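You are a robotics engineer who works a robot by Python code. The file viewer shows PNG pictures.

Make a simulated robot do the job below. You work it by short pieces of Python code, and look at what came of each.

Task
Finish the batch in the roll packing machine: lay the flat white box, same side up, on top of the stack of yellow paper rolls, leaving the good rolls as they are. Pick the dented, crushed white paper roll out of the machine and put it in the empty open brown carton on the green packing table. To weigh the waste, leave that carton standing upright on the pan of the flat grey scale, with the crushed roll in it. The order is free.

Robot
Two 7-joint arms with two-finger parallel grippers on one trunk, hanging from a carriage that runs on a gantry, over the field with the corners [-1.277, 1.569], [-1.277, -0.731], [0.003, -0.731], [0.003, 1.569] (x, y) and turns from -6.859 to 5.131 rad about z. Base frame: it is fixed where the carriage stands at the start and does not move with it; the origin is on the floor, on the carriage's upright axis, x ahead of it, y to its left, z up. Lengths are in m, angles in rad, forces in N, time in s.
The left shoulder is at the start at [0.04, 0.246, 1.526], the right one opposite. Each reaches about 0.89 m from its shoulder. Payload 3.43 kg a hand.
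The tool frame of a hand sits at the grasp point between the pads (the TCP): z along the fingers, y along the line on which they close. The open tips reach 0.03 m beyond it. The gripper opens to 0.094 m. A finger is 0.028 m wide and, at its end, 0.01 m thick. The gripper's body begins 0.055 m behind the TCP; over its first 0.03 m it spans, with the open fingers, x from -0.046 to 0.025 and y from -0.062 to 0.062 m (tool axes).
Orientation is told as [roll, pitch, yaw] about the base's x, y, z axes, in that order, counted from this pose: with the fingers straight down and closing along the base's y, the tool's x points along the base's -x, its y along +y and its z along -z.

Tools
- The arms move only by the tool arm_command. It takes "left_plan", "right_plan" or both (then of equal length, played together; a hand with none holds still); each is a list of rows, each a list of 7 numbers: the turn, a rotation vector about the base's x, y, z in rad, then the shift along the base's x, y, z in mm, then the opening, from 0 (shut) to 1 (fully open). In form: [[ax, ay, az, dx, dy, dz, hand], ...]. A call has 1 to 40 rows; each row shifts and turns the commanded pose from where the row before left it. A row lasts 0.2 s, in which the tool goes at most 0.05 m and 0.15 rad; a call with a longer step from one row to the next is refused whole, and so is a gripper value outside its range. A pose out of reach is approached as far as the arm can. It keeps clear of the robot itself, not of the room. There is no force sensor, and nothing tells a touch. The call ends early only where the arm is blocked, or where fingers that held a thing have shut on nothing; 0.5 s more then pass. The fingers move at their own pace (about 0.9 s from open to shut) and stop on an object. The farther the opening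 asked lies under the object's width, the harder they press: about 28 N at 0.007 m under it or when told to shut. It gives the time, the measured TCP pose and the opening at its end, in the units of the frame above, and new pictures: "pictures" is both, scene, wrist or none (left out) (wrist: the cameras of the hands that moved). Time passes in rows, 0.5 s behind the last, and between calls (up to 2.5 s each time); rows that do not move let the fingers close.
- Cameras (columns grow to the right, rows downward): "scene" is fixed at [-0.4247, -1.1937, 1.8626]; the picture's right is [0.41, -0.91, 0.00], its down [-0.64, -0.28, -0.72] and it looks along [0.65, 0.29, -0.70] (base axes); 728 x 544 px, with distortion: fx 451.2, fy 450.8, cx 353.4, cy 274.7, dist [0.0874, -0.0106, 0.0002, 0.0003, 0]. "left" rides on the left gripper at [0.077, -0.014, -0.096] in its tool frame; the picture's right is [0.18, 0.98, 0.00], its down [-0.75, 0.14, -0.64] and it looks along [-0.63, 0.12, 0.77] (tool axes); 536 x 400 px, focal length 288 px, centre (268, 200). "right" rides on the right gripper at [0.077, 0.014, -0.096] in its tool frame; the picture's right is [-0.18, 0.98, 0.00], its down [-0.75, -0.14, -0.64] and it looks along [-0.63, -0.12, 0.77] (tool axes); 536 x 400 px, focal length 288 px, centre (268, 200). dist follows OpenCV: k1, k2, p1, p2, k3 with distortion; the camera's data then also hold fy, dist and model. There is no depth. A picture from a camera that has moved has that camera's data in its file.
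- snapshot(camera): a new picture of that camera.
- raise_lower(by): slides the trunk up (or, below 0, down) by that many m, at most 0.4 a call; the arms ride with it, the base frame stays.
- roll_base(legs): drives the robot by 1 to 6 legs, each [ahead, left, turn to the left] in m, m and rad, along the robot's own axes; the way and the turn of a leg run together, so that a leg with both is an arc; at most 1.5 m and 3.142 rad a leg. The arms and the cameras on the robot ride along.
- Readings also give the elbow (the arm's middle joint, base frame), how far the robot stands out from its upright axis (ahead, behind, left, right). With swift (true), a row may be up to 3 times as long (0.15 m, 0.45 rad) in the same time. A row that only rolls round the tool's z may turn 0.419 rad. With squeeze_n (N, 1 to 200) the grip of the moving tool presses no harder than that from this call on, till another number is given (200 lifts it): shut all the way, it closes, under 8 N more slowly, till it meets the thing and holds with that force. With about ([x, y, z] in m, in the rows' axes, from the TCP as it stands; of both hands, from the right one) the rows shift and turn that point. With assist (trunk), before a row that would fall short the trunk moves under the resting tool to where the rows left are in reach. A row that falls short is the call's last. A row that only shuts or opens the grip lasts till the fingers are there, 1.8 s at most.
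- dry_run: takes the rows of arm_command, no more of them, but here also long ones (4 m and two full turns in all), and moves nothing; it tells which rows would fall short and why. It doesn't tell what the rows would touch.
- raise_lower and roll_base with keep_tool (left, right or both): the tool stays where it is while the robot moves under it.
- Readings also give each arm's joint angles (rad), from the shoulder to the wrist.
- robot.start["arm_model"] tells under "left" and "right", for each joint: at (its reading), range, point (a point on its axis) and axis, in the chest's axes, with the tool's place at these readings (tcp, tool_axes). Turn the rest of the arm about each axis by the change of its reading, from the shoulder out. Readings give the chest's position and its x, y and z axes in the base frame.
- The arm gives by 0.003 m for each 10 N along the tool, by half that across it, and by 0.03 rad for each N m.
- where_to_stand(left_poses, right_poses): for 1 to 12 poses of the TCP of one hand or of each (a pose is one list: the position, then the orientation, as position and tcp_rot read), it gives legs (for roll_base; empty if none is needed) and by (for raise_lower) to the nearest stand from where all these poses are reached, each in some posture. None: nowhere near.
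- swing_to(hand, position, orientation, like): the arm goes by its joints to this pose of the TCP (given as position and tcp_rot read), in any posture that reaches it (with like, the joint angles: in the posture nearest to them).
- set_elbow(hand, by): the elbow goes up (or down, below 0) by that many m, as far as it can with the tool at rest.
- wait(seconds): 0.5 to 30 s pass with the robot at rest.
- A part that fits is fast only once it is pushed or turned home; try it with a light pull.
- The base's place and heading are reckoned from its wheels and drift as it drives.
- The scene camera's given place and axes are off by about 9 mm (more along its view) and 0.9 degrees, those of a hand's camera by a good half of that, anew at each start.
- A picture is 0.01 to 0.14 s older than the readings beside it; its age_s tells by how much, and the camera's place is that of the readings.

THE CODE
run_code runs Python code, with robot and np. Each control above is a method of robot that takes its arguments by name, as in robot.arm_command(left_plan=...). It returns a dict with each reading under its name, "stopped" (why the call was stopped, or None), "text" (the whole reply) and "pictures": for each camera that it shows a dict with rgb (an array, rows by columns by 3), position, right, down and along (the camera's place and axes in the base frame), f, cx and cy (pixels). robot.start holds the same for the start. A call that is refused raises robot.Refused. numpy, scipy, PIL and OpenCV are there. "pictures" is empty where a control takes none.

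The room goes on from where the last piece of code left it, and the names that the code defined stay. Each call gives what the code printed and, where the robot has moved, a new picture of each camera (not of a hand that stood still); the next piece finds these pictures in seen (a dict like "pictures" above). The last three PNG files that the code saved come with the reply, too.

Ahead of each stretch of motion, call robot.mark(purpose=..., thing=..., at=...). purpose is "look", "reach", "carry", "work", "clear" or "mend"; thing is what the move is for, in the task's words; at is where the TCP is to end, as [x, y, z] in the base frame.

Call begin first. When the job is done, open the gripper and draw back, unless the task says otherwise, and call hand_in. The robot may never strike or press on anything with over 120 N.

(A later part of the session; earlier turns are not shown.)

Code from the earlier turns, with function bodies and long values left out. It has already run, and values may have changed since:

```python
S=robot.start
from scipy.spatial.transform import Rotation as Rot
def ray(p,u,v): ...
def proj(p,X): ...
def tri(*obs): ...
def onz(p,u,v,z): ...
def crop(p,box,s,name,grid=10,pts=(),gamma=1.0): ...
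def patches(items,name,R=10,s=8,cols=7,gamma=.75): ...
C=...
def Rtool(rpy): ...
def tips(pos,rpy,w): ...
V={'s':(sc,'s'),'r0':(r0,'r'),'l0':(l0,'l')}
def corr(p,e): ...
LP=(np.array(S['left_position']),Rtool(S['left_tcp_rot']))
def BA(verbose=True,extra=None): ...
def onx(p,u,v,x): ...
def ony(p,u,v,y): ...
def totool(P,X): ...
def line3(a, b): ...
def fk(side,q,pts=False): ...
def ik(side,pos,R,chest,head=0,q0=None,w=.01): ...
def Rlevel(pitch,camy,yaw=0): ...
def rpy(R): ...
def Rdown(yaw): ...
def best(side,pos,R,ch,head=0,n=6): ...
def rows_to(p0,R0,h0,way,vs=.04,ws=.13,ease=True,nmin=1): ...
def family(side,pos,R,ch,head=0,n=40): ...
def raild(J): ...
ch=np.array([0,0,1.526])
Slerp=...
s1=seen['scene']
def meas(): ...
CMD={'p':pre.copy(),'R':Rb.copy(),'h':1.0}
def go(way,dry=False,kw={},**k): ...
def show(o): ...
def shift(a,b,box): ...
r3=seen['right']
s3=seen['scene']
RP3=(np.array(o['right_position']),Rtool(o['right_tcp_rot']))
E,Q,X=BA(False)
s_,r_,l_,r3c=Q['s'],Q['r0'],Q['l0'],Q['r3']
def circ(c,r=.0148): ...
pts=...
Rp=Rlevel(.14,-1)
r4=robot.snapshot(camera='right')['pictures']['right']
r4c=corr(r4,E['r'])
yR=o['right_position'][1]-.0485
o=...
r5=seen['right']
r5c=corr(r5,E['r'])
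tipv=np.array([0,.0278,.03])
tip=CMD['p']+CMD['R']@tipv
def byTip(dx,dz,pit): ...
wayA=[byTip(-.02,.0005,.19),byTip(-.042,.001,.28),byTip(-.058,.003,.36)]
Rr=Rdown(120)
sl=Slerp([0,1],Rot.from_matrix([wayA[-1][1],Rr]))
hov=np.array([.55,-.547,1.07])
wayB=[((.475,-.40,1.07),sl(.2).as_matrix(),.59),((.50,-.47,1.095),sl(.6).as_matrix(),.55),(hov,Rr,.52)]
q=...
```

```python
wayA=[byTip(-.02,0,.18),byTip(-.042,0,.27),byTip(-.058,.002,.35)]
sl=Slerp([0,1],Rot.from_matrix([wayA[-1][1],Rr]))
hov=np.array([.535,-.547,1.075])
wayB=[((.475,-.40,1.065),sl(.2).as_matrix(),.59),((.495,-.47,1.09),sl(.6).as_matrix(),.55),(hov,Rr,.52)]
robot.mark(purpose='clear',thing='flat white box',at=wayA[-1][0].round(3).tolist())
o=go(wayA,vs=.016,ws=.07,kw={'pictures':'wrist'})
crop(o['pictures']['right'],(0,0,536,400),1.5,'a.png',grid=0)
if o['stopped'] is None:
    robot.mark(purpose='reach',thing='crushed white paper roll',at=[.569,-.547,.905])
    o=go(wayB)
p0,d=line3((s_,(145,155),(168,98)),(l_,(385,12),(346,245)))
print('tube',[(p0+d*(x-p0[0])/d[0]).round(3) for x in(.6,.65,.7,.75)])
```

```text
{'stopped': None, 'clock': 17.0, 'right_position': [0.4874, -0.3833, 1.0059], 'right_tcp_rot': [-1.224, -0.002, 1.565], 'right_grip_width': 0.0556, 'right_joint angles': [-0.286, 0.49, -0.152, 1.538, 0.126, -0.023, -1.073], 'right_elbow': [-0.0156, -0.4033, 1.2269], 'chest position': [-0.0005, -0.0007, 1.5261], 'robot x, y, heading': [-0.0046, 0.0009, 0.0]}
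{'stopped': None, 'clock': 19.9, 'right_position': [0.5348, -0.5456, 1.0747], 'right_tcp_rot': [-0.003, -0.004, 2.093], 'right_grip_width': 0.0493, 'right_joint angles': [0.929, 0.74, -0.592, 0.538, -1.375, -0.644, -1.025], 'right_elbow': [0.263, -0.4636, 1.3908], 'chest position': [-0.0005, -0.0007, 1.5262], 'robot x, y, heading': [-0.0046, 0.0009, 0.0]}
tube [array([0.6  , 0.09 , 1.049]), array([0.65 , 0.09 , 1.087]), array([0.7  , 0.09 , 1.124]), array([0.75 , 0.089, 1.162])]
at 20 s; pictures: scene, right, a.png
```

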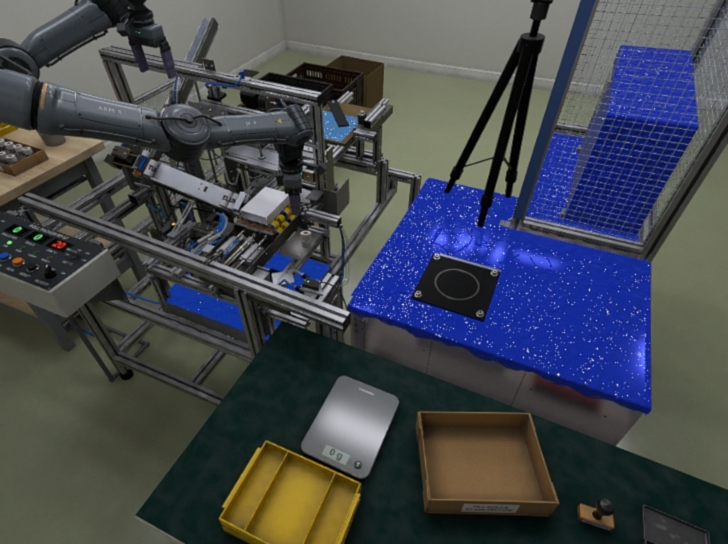

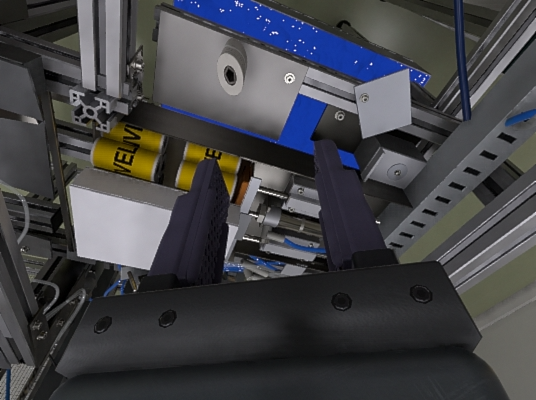

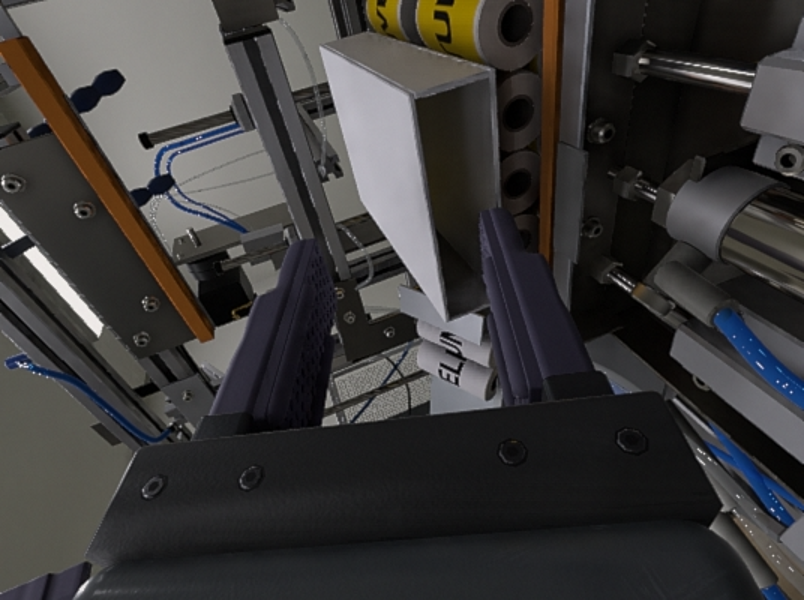

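```python
r6=seen['right'];s6=seen['scene'];V['r6']=(r6,'r')
r6c=corr(r6,E['r'])
crop(r6c,(195,20,305,110),9,'a.png',pts=[X['roll']],gamma=.8)
C['roll']['r6']=(230.5,75.5);C['ps']={'s':(297.3,255.7),'r0':(256.3,97),'r6':(289.5,78.3)}
E,Q,X=BA(False);s_,r_,l_,r6c=Q['s'],Q['r0'],Q['l0'],Q['r6']
print(X['roll'],X['ps'],proj(r6c,X['roll']))
def pose(p,y): return [*p,0,0,float(np.radians(y))]
print(robot.where_to_stand(right_poses=[pose((.569,-.547,.905),120),pose((.55,-.56,1.07),120),pose((.12,-1.25,.80),114),pose((.03,-1.3,.80),114),pose((.02,-.94,.84),90)])['text'])
q=np.array(o['right_joint angles'])
for by,cz in((-.5,1.40),(-.53,1.40),(-.5,1.36)):
  print(by,cz)
  for p,y in(((.535,-.547,1.075),120),((.569,-.547,.905),120),((.55,-.6,1.08),120),((.35,-.9,1.08),118),((.15,-1.2,1.0),114),((.12,-1.25,.8),114),((.03,-1.3,.8),114),((.03,-1.1,.9),100),((.02,-.94,.84),90),((.02,-.94,.95),90)):
    q,e,mg,J=ik('right',p,Rdown(y),np.array([0,by,cz]),0,q,w=3e-3);print(p,q.round(2),round(e,3),round(mg,2),J[3].round(2))
ql=np.array(S['left_joint angles'])
for by in(-.1,-.3,-.5):
    ql,e,mg,J=ik('left',LP[0],LP[1],np.array([0,by,1.526]),0,ql,w=1e-4);print('L',ql.round(2),round(e,3),J[3].round(2))
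```

```text
[ 0.56802586 -0.54769177  0.92312294] [ 0.51062212 -0.54668366  0.86653833] [230.42517152  75.51930272]
legs: [[0.0, -0.525, 0.0], [0.0, 0.0, 0.262]]
by: -0.3
-0.5 1.4
(0.535, -0.547, 1.075) [ 1.65  0.17 -1.89  1.33 -1.29  0.15  0.64] 0.0 0.18 [ 0.38 -0.78  1.42]
(0.569, -0.547, 0.905) [ 1.26 -0.05 -1.87  0.66 -1.15  0.02  0.24] 0.0 0.31 [ 0.36 -0.7   1.29]
(0.55, -0.6, 1.08) [ 1.74  0.26 -2.04  1.39 -1.18  0.24  0.61] 0.0 0.28 [ 0.37 -0.81  1.44]
(0.35, -0.9, 1.08) [ 1.73  1.38 -1.93  2.14 -1.38 -0.09  0.26] 0.0 0.08 [ 0.13 -1.07  1.4 ]
(0.15, -1.2, 1.0) [ 1.23  1.94 -1.85  1.6  -0.97  0.1  -0.74] 0.0 0.5 [-0.05 -1.07  1.42]
(0.12, -1.25, 0.8) [ 0.36  1.35 -1.76  0.92 -0.2   0.43 -0.46] 0.0 0.81 [ 0.07 -1.07  1.3 ]
(0.03, -1.3, 0.8) [-0.1   1.23 -1.38  0.57 -0.1   0.65 -0.55] 0.0 0.53 [ 0.03 -1.05  1.26]
(0.03, -1.1, 0.9) [-0.24  1.82 -1.42  1.85  0.1  -0.04 -0.14] 0.0 0.66 [ 0.06 -1.08  1.45]
(0.02, -0.94, 0.84) [-0.2   1.55 -1.44  2.05  0.08 -0.49 -0.04] 0.0 0.47 [ 0.04 -1.08  1.36]
(0.02, -0.94, 0.95) [-0.2   1.88 -1.51  2.36  0.15 -0.48 -0.05] 0.0 0.15 [ 0.06 -1.08  1.47]
-0.53 1.4
(0.535, -0.547, 1.075) [ 1.66  0.09 -1.92  1.27 -1.27  0.18  0.67] 0.0 0.2 [ 0.38 -0.78  1.42]
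(0.569, -0.547, 0.905) [ 1.26 -0.17 -1.98  0.54 -1.13  0.13  0.28] 0.0 0.23 [ 0.35 -0.69  1.29]
(0.55, -0.6, 1.08) [ 1.7   0.2  -1.98  1.32 -1.23  0.22  0.61] 0.0 0.24 [ 0.38 -0.81  1.43]
(0.35, -0.9, 1.08) [ 1.79  1.31 -2.01  2.19 -1.35 -0.09  0.37] 0.0 0.11 [ 0.15 -1.1   1.41]
(0.15, -1.2, 1.0) [ 0.94  1.96 -1.7   1.74 -0.83  0.11 -0.61] 0.0 0.61 [-0.04 -1.1   1.46]
(0.12, -1.25, 0.8) [ 0.19  1.4  -1.51  1.07 -0.27  0.32 -0.52] 0.0 1.04 [ 0.06 -1.1   1.31]
(0.03, -1.3, 0.8) [-0.18  1.33 -1.32  0.83 -0.07  0.5  -0.51] 0.0 0.8 [ 0.03 -1.1   1.29]
(0.03, -1.1, 0.9) [-0.2   1.82 -1.45  1.94  0.08 -0.12 -0.16] 0.0 0.58 [ 0.05 -1.11  1.45]
(0.02, -0.94, 0.84) [-0.2   1.51 -1.43  2.09  0.08 -0.58 -0.05] 0.0 0.42 [ 0.03 -1.11  1.35]
(0.02, -0.94, 0.95) [-0.2   1.84 -1.5   2.41  0.16 -0.58 -0.07] 0.0 0.1 [ 0.05 -1.11  1.46]
-0.5 1.36
(0.535, -0.547, 1.075) [ 1.76  0.18 -1.93  1.38 -1.28  0.24  0.68] 0.0 0.19 [ 0.37 -0.78  1.41]
(0.569, -0.547, 0.905) [ 1.38  0.01 -1.95  0.86 -1.15  0.1   0.39] 0.0 0.31 [ 0.37 -0.72  1.28]
(0.55, -0.6, 1.08) [ 1.83  0.26 -2.05  1.42 -1.2   0.31  0.63] 0.0 0.27 [ 0.37 -0.81  1.43]
(0.35, -0.9, 1.08) [ 1.94  1.39 -2.03  2.18 -1.46  0.    0.29] 0.0 0.01 [ 0.13 -1.07  1.38]
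(0.15, -1.2, 1.0) [ 1.38  2.02 -1.79  1.64 -1.17  0.06 -0.8 ] 0.0 0.29 [-0.08 -1.07  1.38]
(0.12, -1.25, 0.8) [ 0.14  1.48 -1.41  1.08 -0.32  0.38 -0.56] 0.0 1.04 [ 0.05 -1.08  1.3 ]
(0.03, -1.3, 0.8) [-0.2   1.41 -1.32  0.83 -0.05  0.58 -0.49] 0.0 0.79 [ 0.03 -1.08  1.27]
(0.03, -1.1, 0.9) [-0.14  1.94 -1.51  1.95  0.09 -0.02 -0.16] 0.0 0.56 [ 0.05 -1.07  1.45]
(0.02, -0.94, 0.84) [-0.2   1.67 -1.46  2.17  0.1  -0.5  -0.04] 0.0 0.35 [ 0.04 -1.09  1.36]
(0.02, -0.94, 0.95) [-0.19  2.02 -1.54  2.46  0.18 -0.43 -0.07] 0.0 0.05 [ 0.06 -1.07  1.48]
L [ 1.01 -0.25 -0.15  1.05  0.   -2.01  0.29] 0.301 [0.33 0.06 1.38]
L [ 0.89  0.02  0.02  1.28  0.   -2.01 -0.03] 0.489 [ 0.32 -0.05  1.34]
L [ 1.05  0.3   0.17  0.97  0.   -2.01 -0.35] 0.212 [ 0.33 -0.15  1.39]
at 20 s; pictures: scene, a.png
```

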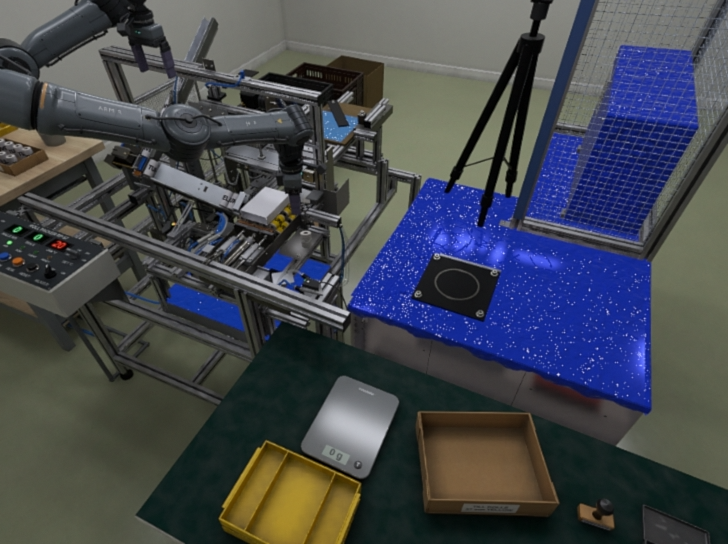

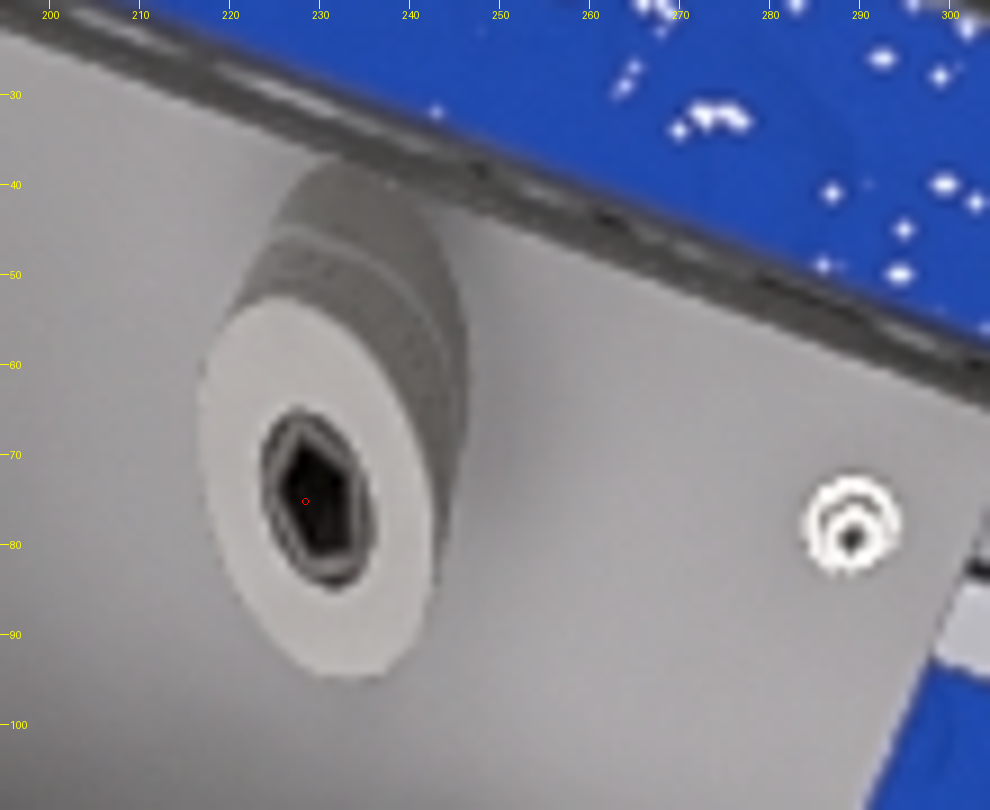

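```python
crop(Q['r1'],(0,0,260,300),4,'a.png',grid=20,gamma=.6,pts=[(x,y,z) for x in(.73,) for z in(1.27,1.31) for y in np.arange(-.3,.3,.05)])
crop(corr(s1,E['s']),(150,40,340,160),6,'b.png',gamma=.6,pts=[(x,y,z) for x in(.73,) for z in(1.27,1.31) for y in np.arange(-.55,.3,.05)])
r1c=Q['r1']
print(tri((l_,191,218),(r1c,10,50),(s_,208,85)))
```

```text
(array([ 0.7327, -0.1616,  1.2755]), [0.0722, 0.0854, 0.0185])
at 20 s; pictures: a.png, b.png
```

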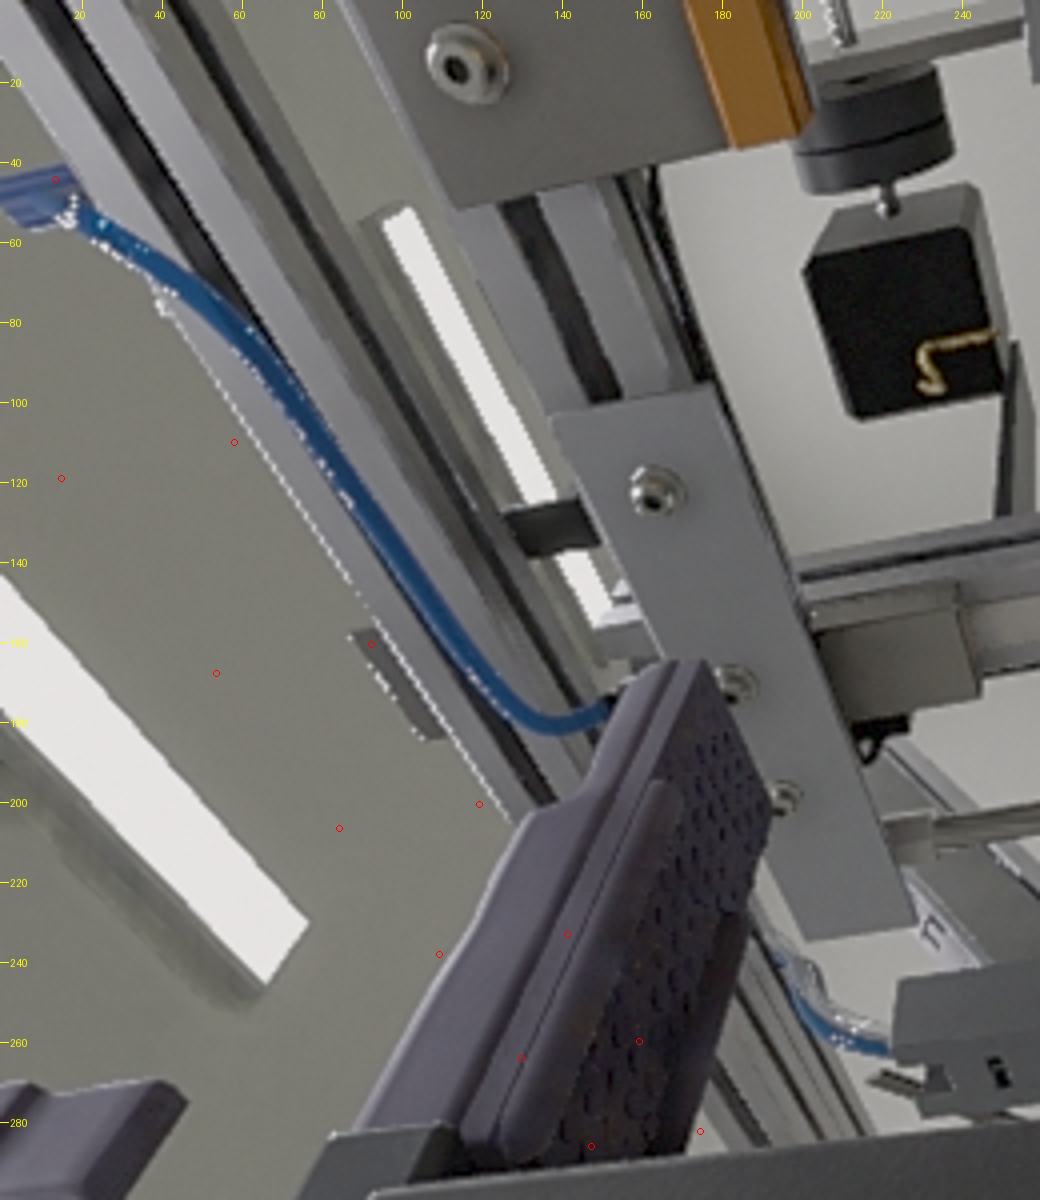

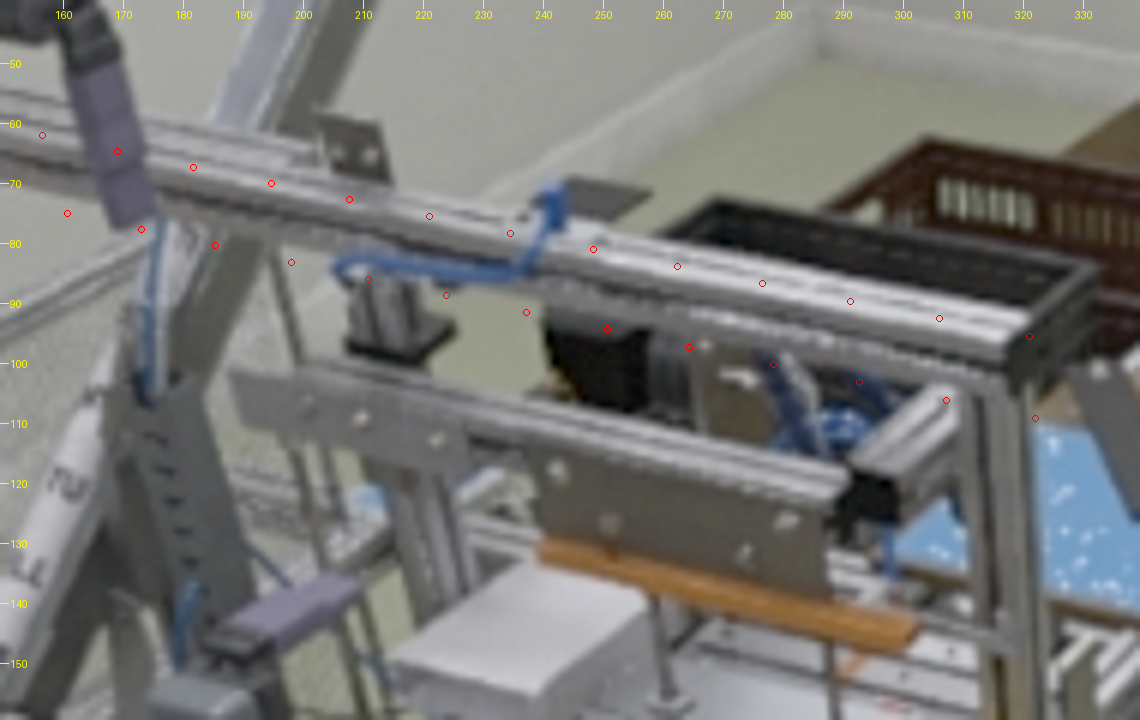

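```python
o=robot.roll_base(legs=[[0,-.23,0]],keep_tool='right');print(o['text'])
if o['stopped'] is None:
    o=robot.raise_lower(by=-.095);print(o['text'])
```

```text
clock: 25.2
left_position: [0.6409, -0.2634, 1.3482]
left_tcp_rot: [-0.002, 0.002, -0.001]
left_grip_width: 0.0941
left_joint angles: [1.112, -0.403, -0.166, 0.848, -0.058, -2.0, 0.485]
left_elbow: [0.3294, -0.1178, 1.4177]
right_position: [0.5354, -0.5423, 1.0754]
right_tcp_rot: [-0.003, -0.002, 2.093]
right_grip_width: 0.0493
right_joint angles: [0.956, 0.674, -1.066, 1.185, -1.459, -0.463, -0.159]
right_elbow: [0.2781, -0.6642, 1.3722]
trunk travel left (down, up): [-0.679, 0.102]
robot x, y, heading: [-0.001, -0.2276, 0.001]
stands out: [0.693, 0.094, 0.321, 0.516]
chest position: [-0.0004, -0.2288, 1.5259]
chest axes: [[1.0, 0.0008, 0.0], [-0.0008, 1.0, 0.0001], [0.0, -0.0001, 1.0]]
clock: 26.9
left_position: [0.6401, -0.2644, 1.2526]
left_tcp_rot: [-0.002, 0.002, -0.001]
left_grip_width: 0.0941
left_joint angles: [1.114, -0.401, -0.18, 0.848, -0.021, -2.0, 0.456]
left_elbow: [0.3315, -0.1191, 1.3212]
right_position: [0.5356, -0.5434, 0.9797]
right_tcp_rot: [-0.003, -0.002, 2.093]
right_grip_width: 0.0493
right_joint angles: [0.956, 0.675, -1.068, 1.187, -1.459, -0.461, -0.157]
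right_elbow: [0.2773, -0.6651, 1.28]
trunk travel left (down, up): [-0.584, 0.197]
robot x, y, heading: [-0.001, -0.2277, 0.001]
stands out: [0.692, 0.094, 0.321, 0.516]
chest position: [-0.0004, -0.2264, 1.4315]
chest axes: [[1.0, 0.0008, 0.0001], [-0.0008, 1.0, 0.0], [-0.0001, 0.0, 1.0]]
at 27 s; pictures: scene, right, left
```

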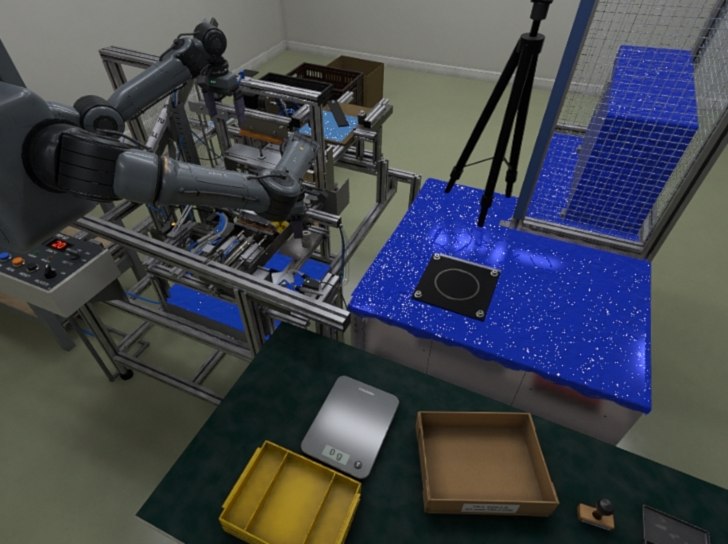

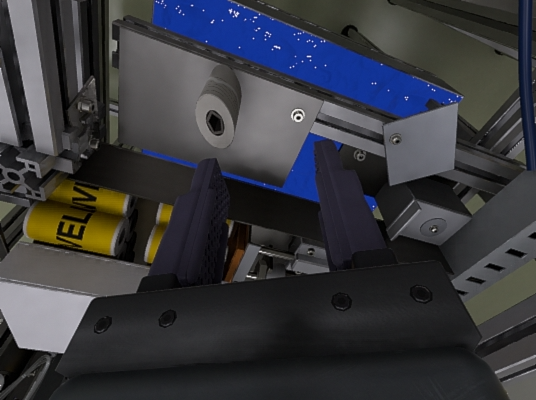

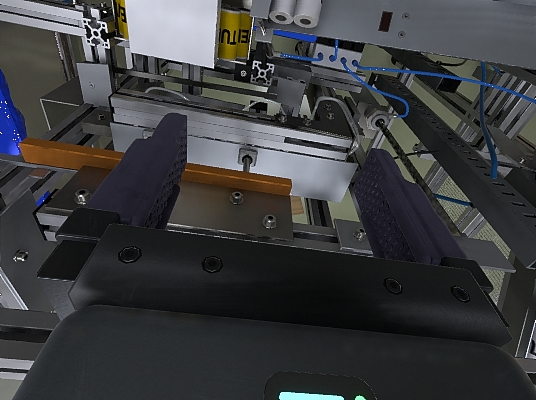

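```python
r7=seen['right'];r7c=corr(r7,E['r'])
crop(r7c,(180,55,320,165),7,'a.png',pts=[X['roll'],X['ps']],gamma=.7)
print(onz(r7c,215.5,123,.923),onz(r7c,298.3,116,.8665))
CMD['p']=np.array(o['right_position'])
rc=onz(r7c,215.5,123,.923)
way=[((rc[0]-.003,rc[1],.966),Rr,.52),((rc[0],rc[1],.945),Rr,.52),((rc[0],rc[1],.912),Rr,.52)]
go(way,dry=True,vs=.02)
```

```text
[ 0.5684 -0.547   0.923 ] [ 0.5102 -0.5456  0.8665]
6 every row is in reach
at 27 s; pictures: scene, a.png
```

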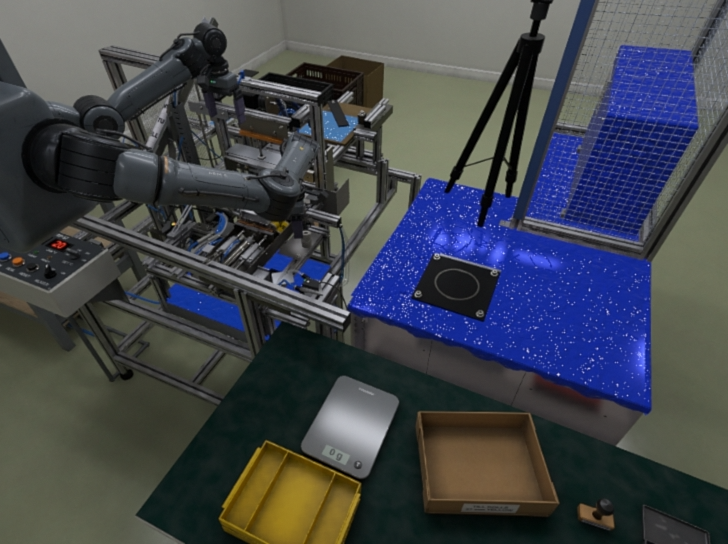

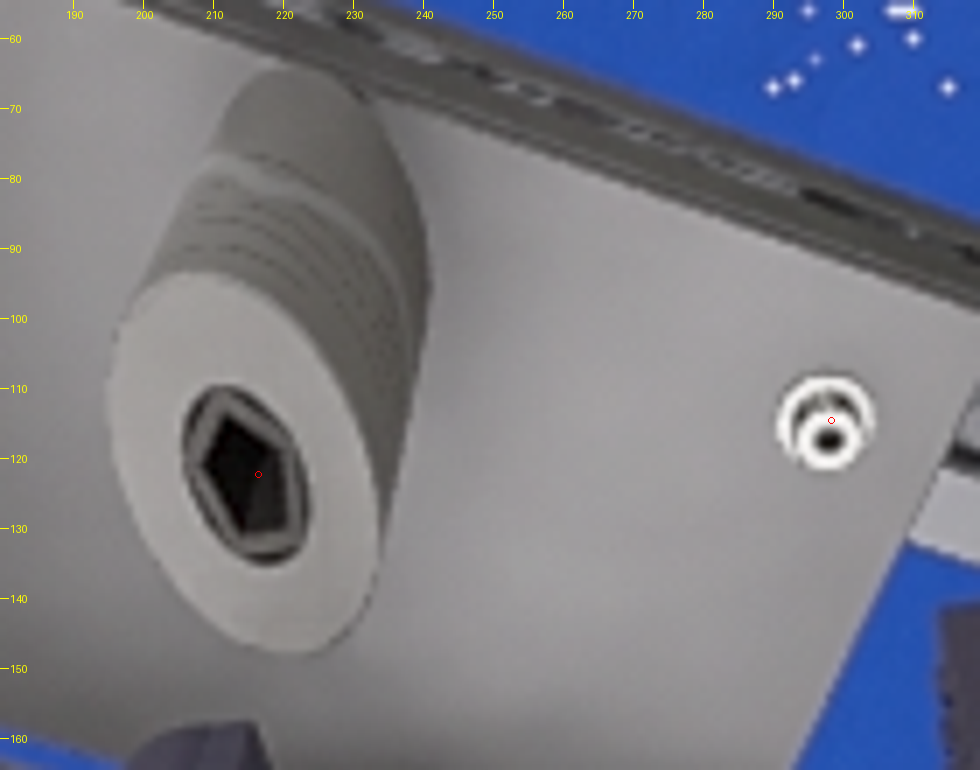

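```python
rc=np.array([.569,-.547])
way=[((rc[0]-.004,rc[1],.968),Rr,.52),((rc[0],rc[1],.947),Rr,.52),((rc[0],rc[1],.908),Rr,.48)]
o=go(way,vs=.02)
if o['stopped'] is None and np.linalg.norm(np.array(o['right_position'])-way[-1][0])<.006:
    o=robot.arm_command(right_plan=[[0,0,0,0,0,0,0]]);CMD['h']=0;show(o)
```

```text
{'stopped': None, 'clock': 28.6, 'right_position': [0.5691, -0.5472, 0.9076], 'right_tcp_rot': [-0.001, -0.004, 2.093], 'right_grip_width': 0.0454, 'right_joint angles': [1.021, 0.504, -1.288, 0.77, -1.213, -0.318, -0.384], 'right_elbow': [0.3088, -0.6102, 1.2762], 'chest position': [-0.0005, -0.2264, 1.4315], 'robot x, y, heading': [-0.001, -0.2277, 0.001]}
{'stopped': None, 'clock': 29.6, 'right_position': [0.569, -0.5473, 0.9076], 'right_tcp_rot': [-0.001, -0.004, 2.093], 'right_grip_width': 0.0208, 'right_joint angles': [1.021, 0.504, -1.288, 0.771, -1.213, -0.318, -0.382], 'right_elbow': [0.3088, -0.6102, 1.2762], 'chest position': [-0.0005, -0.2264, 1.4315], 'robot x, y, heading': [-0.001, -0.2277, 0.001]}
at 30 s; pictures: scene, right
```

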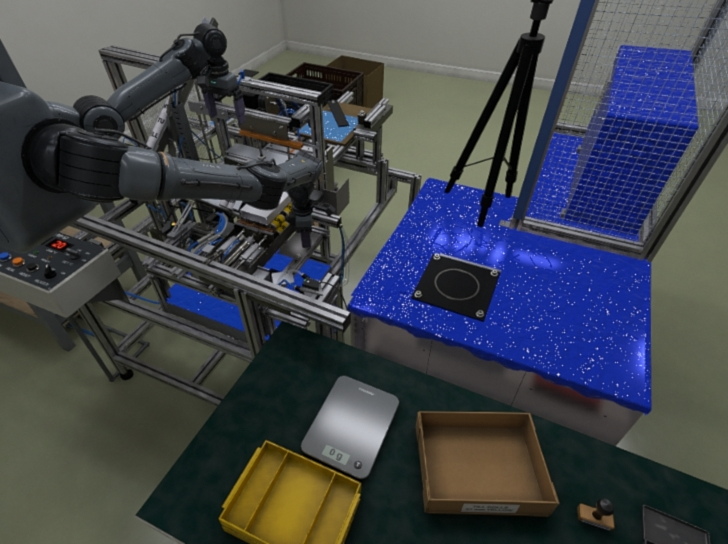

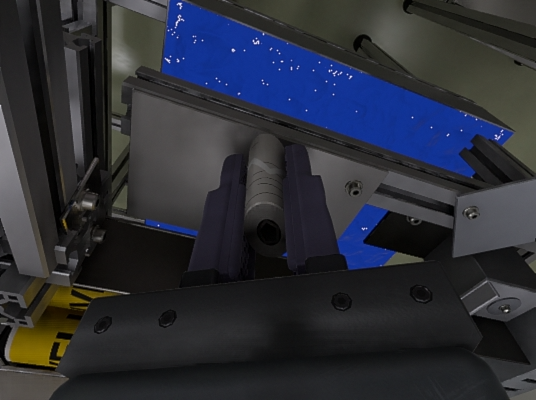

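```python
way=[((.567,-.55,.99),Rr,0),((.55,-.59,1.075),Rr,0),((.49,-.69,1.11),Rdown(118),0)]
rows=rows_to(CMD['p'],CMD['R'],0,way);t=robot.dry_run(right_plan=rows)['text'];print(t)
if 'would fall short' not in t:
    robot.mark(purpose='carry',thing='crushed white paper roll',at=[.12,-1.25,.81])
    o=go(way)
    if o['stopped'] is None and o['right_grip_width']>.015:
        o=robot.roll_base(legs=[[-.06,-.36,0]]);print(o['text'])
```

```text
every row is in reach
{'stopped': None, 'clock': 31.9, 'right_position': [0.4897, -0.6899, 1.1097], 'right_tcp_rot': [0.0, -0.006, 2.058], 'right_grip_width': 0.0205, 'right_joint angles': [1.721, 1.091, -1.969, 1.504, -1.311, 0.093, -0.075], 'right_elbow': [0.2201, -0.7608, 1.4435], 'chest position': [-0.0, -0.2273, 1.4314], 'robot x, y, heading': [-0.001, -0.2277, 0.001]}
clock: 34.4
left_position: [0.5801, -0.6245, 1.2538]
left_tcp_rot: [0.0, 0.0, -0.004]
left_grip_width: 0.0941
left_joint angles: [1.112, -0.398, -0.202, 0.848, 0.03, -1.998, 0.417]
left_elbow: [0.2717, -0.4786, 1.3222]
right_position: [0.4272, -1.0497, 1.1095]
right_tcp_rot: [0.001, -0.006, 2.056]
right_grip_width: 0.0205
right_joint angles: [1.719, 1.089, -1.967, 1.506, -1.311, 0.091, -0.075]
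right_elbow: [0.1586, -1.1205, 1.4479]
trunk travel left (down, up): [-0.585, 0.196]
robot x, y, heading: [-0.0613, -0.5881, -0.006]
stands out: [0.691, 0.094, 0.321, 0.606]
chest position: [-0.0603, -0.5856, 1.4318]
chest axes: [[1.0, -0.0027, 0.0], [0.0027, 1.0, -0.0001], [0.0, 0.0001, 1.0]]
at 34 s; pictures: scene, right, left
```

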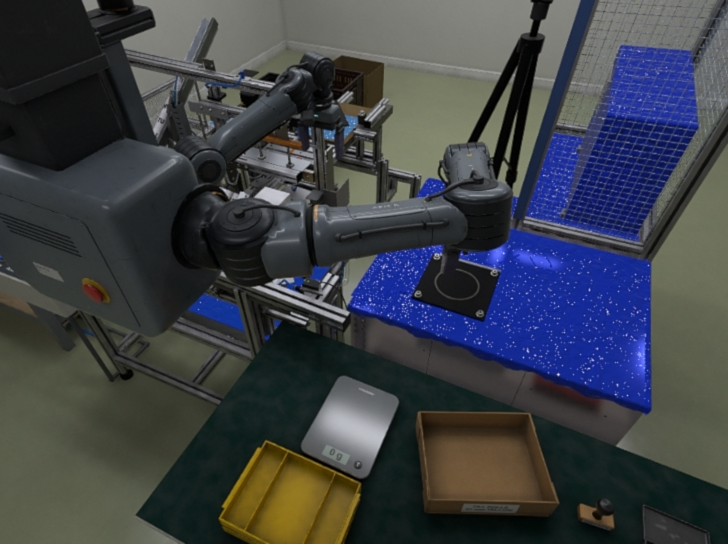

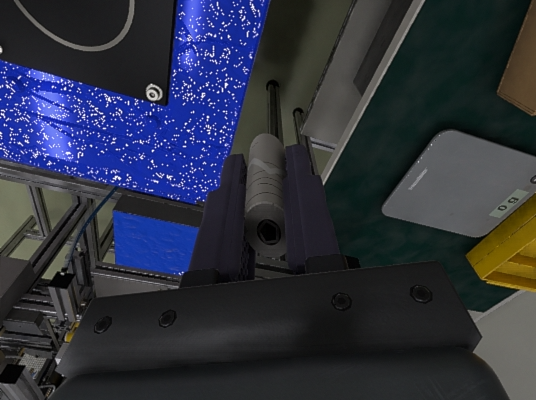

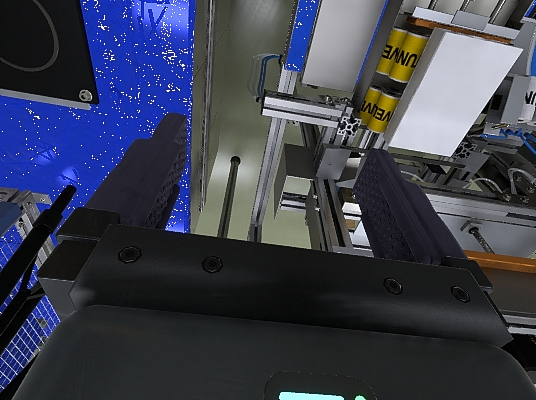

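```python
r8=seen['right'];r8c=corr(r8,E['r']);l8=seen['left']
print('k1',proj(r8c,X['k1']),onz(r8c,153,93,X['k1'][2]),X['k1'])
print('logo',tri((s_,366,391),(r8c,418.5,179.5)))
print('display',tri((s_,335.3,454.3),(r8c,509.5,203.5)))
print('tray corner',tri((s_,265.5,439.5),(r8c,484,280)))
print('carton far-left bottom',tri((s_,416,426),(r8c,497,92)))
p0,d=line3((s_,(300,329),(720,485)),(r8c,(423,0),(330,175)));print('table edge',[(p0+d*(y-p0[1])/d[1]).round(3) for y in(-.9,-1.2)])
crop(r8c,(370,60,536,300),5,'a.png',gamma=.6)
```

```text
k1 [154.01137894  91.89620025] [ 0.5614 -0.9486  0.8089] [ 0.5601744  -0.95059971  0.80891209]
logo (array([ 0.1493, -0.9501,  0.848 ]), [0.0002, 0.0002])
display (array([-0.0272, -0.9521,  0.8493]), [0.0006, 0.0006])
tray corner (array([-0.0786, -0.8073,  0.8944]), [0.0006, 0.0006])
carton far-left bottom (array([ 0.123 , -1.0932,  0.8294]), [0.0001, 0.0001])
table edge [array([ 0.273, -0.9  ,  0.823]), array([ 0.277, -1.2  ,  0.821])]
at 34 s; pictures: a.png
```

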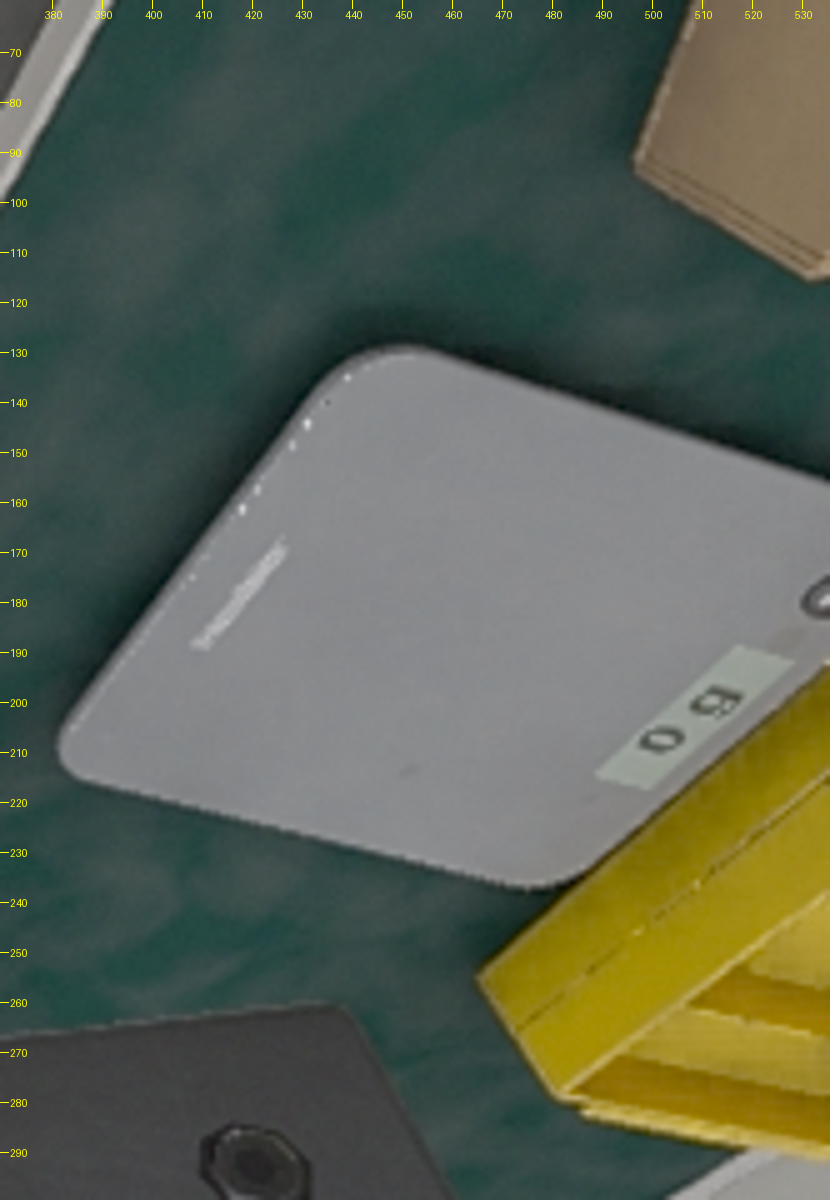

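```python
cc=np.array([onz(s_,*uv,.899) for uv in((427.7,499.7),(559,502.8),(529.7,412.3),(417.3,410.7))]);print(cc,cc.mean(0))
sp=np.array([onz(s_,*uv,.8485) for uv in((297.5,449.5),(365.7,482),(401,396.5),(340.3,372.7))]);print(sp,sp.mean(0),onz(s_,357.3,464.3,.8485))
CMD['p']=np.array(o['right_position']);CMD['R']=Rdown(np.degrees(2.056))
c0=cc.mean(0);Rc=Rdown(114.5)
way=[((.2,-1.19,1.04),Rdown(115.5),0),((c0[0],c0[1],.965),Rc,0)]
test=way+[((c0[0],c0[1],.872),Rc,0),((c0[0],c0[1],.945),Rc,0),((0,-1.29,.945),Rc,0),((0,-1.29,.885),Rc,0),((0,-1.28,.93),Rc,0),((0,-.95,.935),Rdown(90),0),((0,-.95,.905),Rdown(90),0)]
go(test,dry=True,vs=.048)
o=go(way)
```

```text
[[-0.0502 -1.1697  0.899 ]
 [ 0.0549 -1.4007  0.899 ]
 [ 0.2272 -1.3218  0.899 ]
 [ 0.1226 -1.0904  0.899 ]] [ 0.088625 -1.24565   0.899   ]
[[-0.0522 -0.8679  0.8485]
 [-0.0528 -1.0374  0.8485]
 [ 0.171  -1.036   0.8485]
 [ 0.1706 -0.8677  0.8485]] [ 0.05915 -0.95225  0.8485 ] [-0.0264 -1.0056  0.8485]
35 every row is in reach
{'stopped': None, 'clock': 37.2, 'right_position': [0.0895, -1.2457, 0.9645], 'right_tcp_rot': [0.001, -0.01, 2.001], 'right_grip_width': 0.0205, 'right_joint angles': [1.602, 1.922, -2.267, 1.621, -0.911, -0.037, -0.742], 'right_elbow': [-0.115, -1.1608, 1.4104], 'chest position': [-0.0604, -0.5861, 1.4315], 'robot x, y, heading': [-0.0613, -0.5886, -0.006]}
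at 37 s; pictures: scene, right
```

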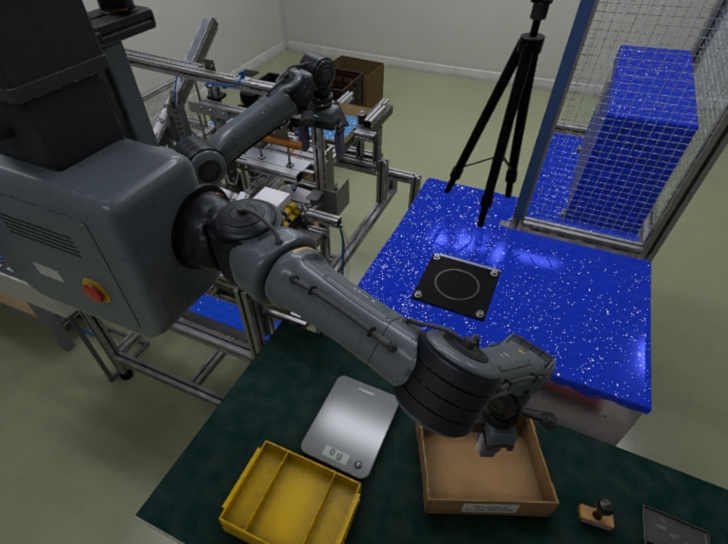

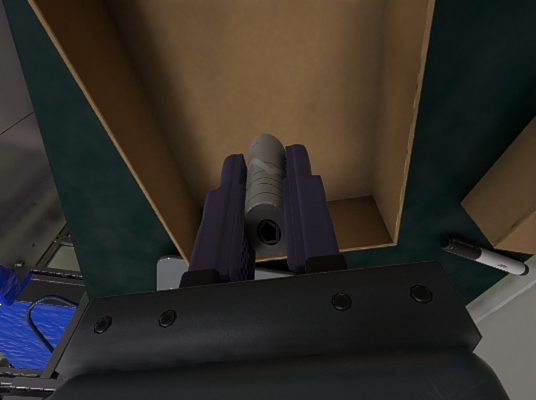

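```python
r9=seen['right'];r9c=corr(r9,E['r'])
print('near-left rim corner',tri((s_,428.3,499.3),(r9c,395.5,244)))
print('near-left inner floor corner',[onz(r9c,372.5,194.5,z) for z in(.82,.825,.83,.835)])
for z in(.894,.899,.904):
    n=np.array([np.cos(np.radians(24.5)),np.sin(np.radians(24.5)),0])
    print(z,'rim near',[round(float(onz(r9c,*uv,z)@n),4) for uv in((433,2),(415,115),(400,205))],'far',[round(float(onz(r9c,*uv,z)@n),4) for uv in((29,2),(100,116),(160,215))],'scene',[round(float(onz(s_,*uv,z)@n),4) for uv in((490,500.5),(475,411.8))])
for z in(.82,.825,.83,.835):
    print(z,'floor near',[round(float(onz(r9c,*uv,z)@n),4) for uv in((386,10),(372.5,194.5))],'far',[round(float(onz(r9c,*uv,z)@n),4) for uv in((108,10),(195,195))],'scene far',round(float(onz(s_,470,427,z)@n),4),'scene near outer',round(float(onz(s_,490,514.8,z)@n),4))
crop(r9c,(0,0,536,300),2.4,'a.png',grid=20,gamma=.6,pts=list(cc)+list(cc-[0,0,.07]))
```

```text
near-left rim corner (array([-0.048 , -1.1706,  0.8961]), [0.0001, 0.0001])
near-left inner floor corner [array([-0.0518, -1.166 ,  0.82  ]), array([-0.0485, -1.1694,  0.825 ]), array([-0.0451, -1.1728,  0.83  ]), array([-0.0418, -1.1762,  0.835 ])]
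0.894 rim near [-0.5297, -0.5296, -0.5289] far [-0.3348, -0.3365, -0.3378] scene [-0.5284, -0.3392]
0.899 rim near [-0.5274, -0.5273, -0.5266] far [-0.3383, -0.3399, -0.3411] scene [-0.5302, -0.3421]
0.904 rim near [-0.525, -0.525, -0.5243] far [-0.3417, -0.3433, -0.3445] scene [-0.532, -0.3449]
0.82 floor near [-0.5311, -0.5307] far [-0.3358, -0.3386] scene far -0.3377 scene near outer -0.5289
0.825 floor near [-0.5295, -0.5291] far [-0.3382, -0.3409] scene far -0.3403 scene near outer -0.5306
0.83 floor near [-0.5279, -0.5274] far [-0.3406, -0.3432] scene far -0.3429 scene near outer -0.5324
0.835 floor near [-0.5262, -0.5258] far [-0.3429, -0.3455] scene far -0.3455 scene near outer -0.5341
at 37 s; pictures: a.png
```

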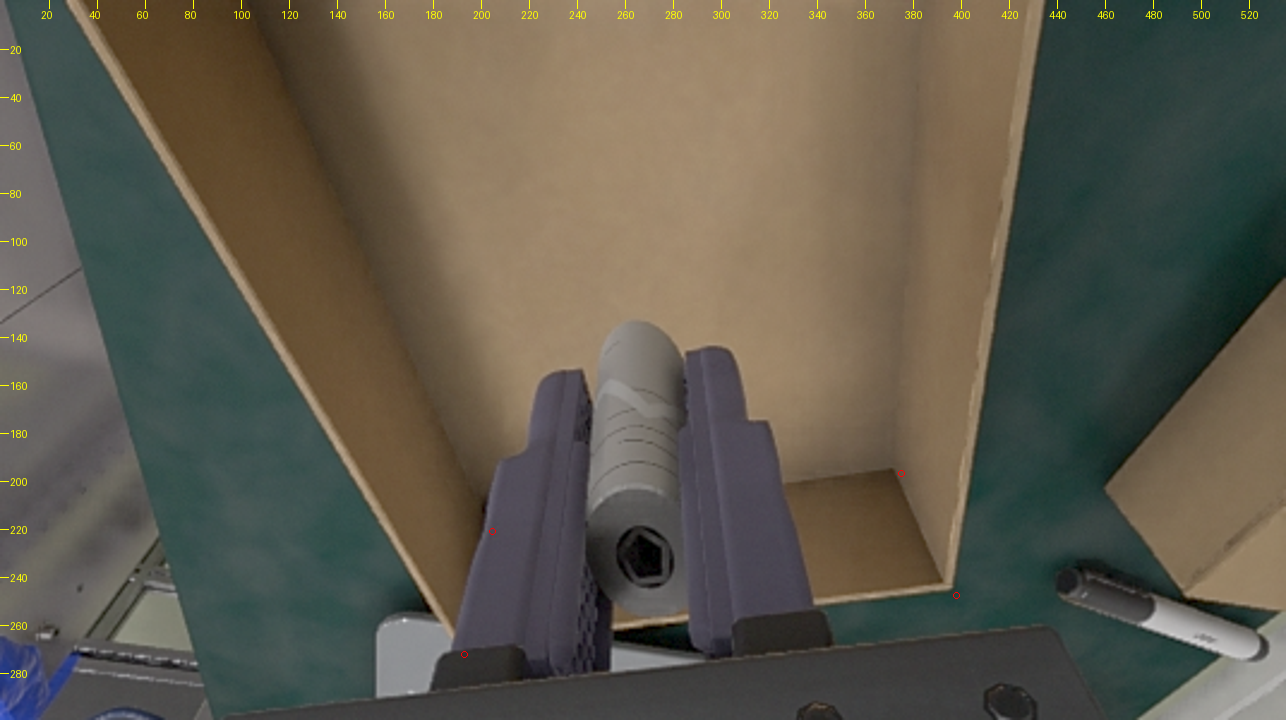

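```python
print('other box',onz(r9c,461,203,.826),onz(r9c,535,116,.826),onz(r9c,494,248,.88))
cc=np.array([onz(s_,*uv,.896) for uv in((428.3,499.3),(558,502.2),(529,412.8),(418.3,411.3))]);c0=cc.mean(0)
wm=(cc[0]+cc[1])/2;wm=wm+n*(-.5285-wm@n);print(cc,c0,wm)
o=go([((.0886,-1.2457,.89),Rc,0),((.0886,-1.2457,.8735),Rc,0)],vs=.02)
r10=robot.snapshot(camera='right')['pictures']['right'];crop(r10,(170,80,370,280),3,'a.png',grid=0,gamma=.7)
robot.mark(purpose='clear',thing='crushed white paper roll',at=[.085,-1.247,.93])
o=robot.arm_command(right_plan=[[0,0,0,0,0,0,.45]]);CMD['h']=.45
o=go([((.0886,-1.2457,.915),Rc,.45),((.083,-1.248,.932),Rc,.45)],vs=.03,ease=False)
robot.mark(purpose='reach',thing='open brown carton',at=[float(wm[0]),float(wm[1]),.882])
o=go([((.05,-1.264,.943),Rc,.42),((wm[0],wm[1],.937),Rc,.36)],vs=.03)
```

```text
other box [-0.1488 -1.1825  0.826 ] [-0.1445 -1.2856  0.826 ] [-0.1615 -1.1732  0.88  ]
[[-0.0478 -1.1705  0.896 ]
 [ 0.0567 -1.3995  0.896 ]
 [ 0.2273 -1.321   0.896 ]
 [ 0.1239 -1.0927  0.896 ]] [ 0.090025 -1.245925  0.896   ] [ 0.00475164 -1.28486253  0.896     ]
{'stopped': None, 'clock': 38.8, 'right_position': [0.0909, -1.2453, 0.8734], 'right_tcp_rot': [-0.001, -0.01, 1.999], 'right_grip_width': 0.0205, 'right_joint angles': [1.321, 1.543, -2.55, 1.431, -0.347, 0.133, -0.452], 'right_elbow': [-0.002, -1.1695, 1.4037], 'chest position': [-0.0615, -0.5873, 1.4329], 'robot x, y, heading': [-0.0613, -0.5886, -0.006]}
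{'stopped': None, 'clock': 40.7, 'right_position': [0.0845, -1.2493, 0.9329], 'right_tcp_rot': [-0.001, -0.01, 1.999], 'right_grip_width': 0.0428, 'right_joint angles': [1.176, 1.758, -2.154, 1.571, -0.602, 0.077, -0.604], 'right_elbow': [-0.0649, -1.1703, 1.4308], 'chest position': [-0.0604, -0.587, 1.432], 'robot x, y, heading': [-0.0613, -0.5886, -0.006]}
{'stopped': None, 'clock': 42.7, 'right_position': [0.0058, -1.2863, 0.9358], 'right_tcp_rot': [-0.003, -0.01, 1.999], 'right_grip_width': 0.0328, 'right_joint angles': [1.131, 1.855, -2.236, 1.506, -0.489, 0.183, -0.721], 'right_elbow': [-0.0937, -1.167, 1.4462], 'chest position': [-0.0612, -0.5875, 1.4308], 'robot x, y, heading': [-0.0613, -0.5886, -0.006]}
at 43 s; pictures: scene, right, a.png
```

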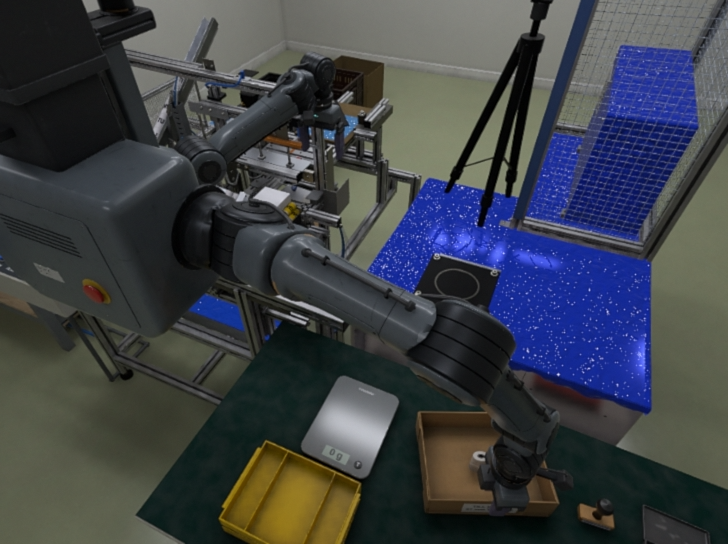

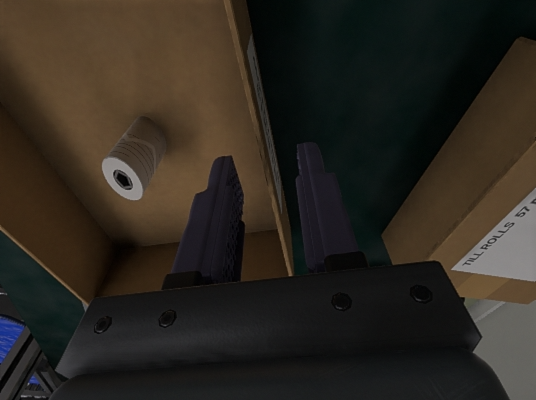

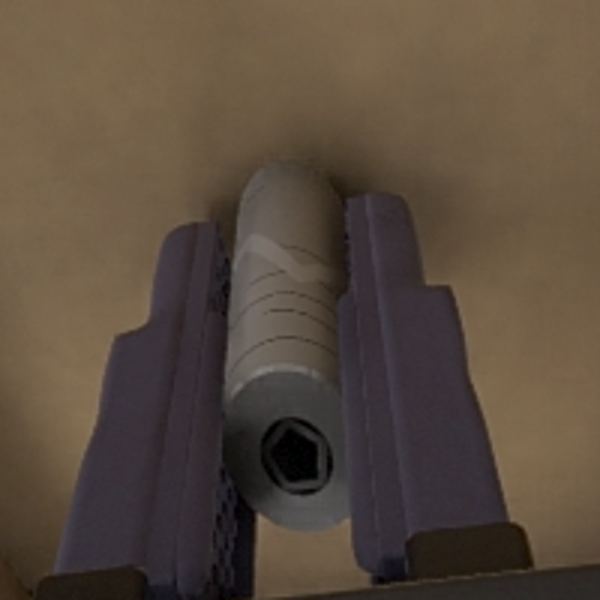

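```python
r11c=corr(seen['right'],E['r'])
a,b=onz(r11c,226,2,.896),onz(r11c,290,272,.896);print(a,b,a@n,b@n,np.degrees(np.arctan2(*(b-a)[[1,0]])))
o=go([((wm[0],wm[1],.882),Rc,.33)],vs=.02)
if o['stopped'] is None:
    o=robot.arm_command(right_plan=[[0,0,0,0,0,0,0]]);CMD['h']=0;show(o)
way=[((wm[0],wm[1]+.003,.915),Rc,0),((.005,-1.25,.94),Rdown(110),0),((0,-1.10,.945),Rdown(95),0),((-.003,-.975,.942),Rdown(90),0),((-.003,-.952,.928),Rdown(90),0)]
go(way+[((-.003,-.952,.905),Rdown(90),0),((-.003,-.952,.97),Rdown(90),0),((.0,-1.02,1.03),Rdown(90),0)],dry=True,vs=.028)
```

```text
[ 0.0401 -1.355   0.896 ] [-0.0373 -1.1883  0.896 ] -0.5254198968370545 -0.5267215356521039 114.90577863888771
{'stopped': None, 'clock': 44.0, 'right_position': [0.006, -1.2853, 0.8798], 'right_tcp_rot': [-0.003, -0.01, 1.998], 'right_grip_width': 0.0328, 'right_joint angles': [0.918, 1.623, -2.33, 1.374, -0.164, 0.236, -0.504], 'right_elbow': [-0.0294, -1.173, 1.4137], 'chest position': [-0.061, -0.5868, 1.4322], 'robot x, y, heading': [-0.0613, -0.5886, -0.006]}
{'stopped': None, 'clock': 44.7, 'right_position': [0.0067, -1.2845, 0.8808], 'right_tcp_rot': [-0.003, -0.01, 1.999], 'right_grip_width': 0.0066, 'right_joint angles': [0.918, 1.627, -2.327, 1.375, -0.168, 0.234, -0.508], 'right_elbow': [-0.0318, -1.1719, 1.4134], 'chest position': [-0.061, -0.5869, 1.4321], 'robot x, y, heading': [-0.0613, -0.5886, -0.006]}
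21 every row is in reach
at 45 s; pictures: scene, right
```

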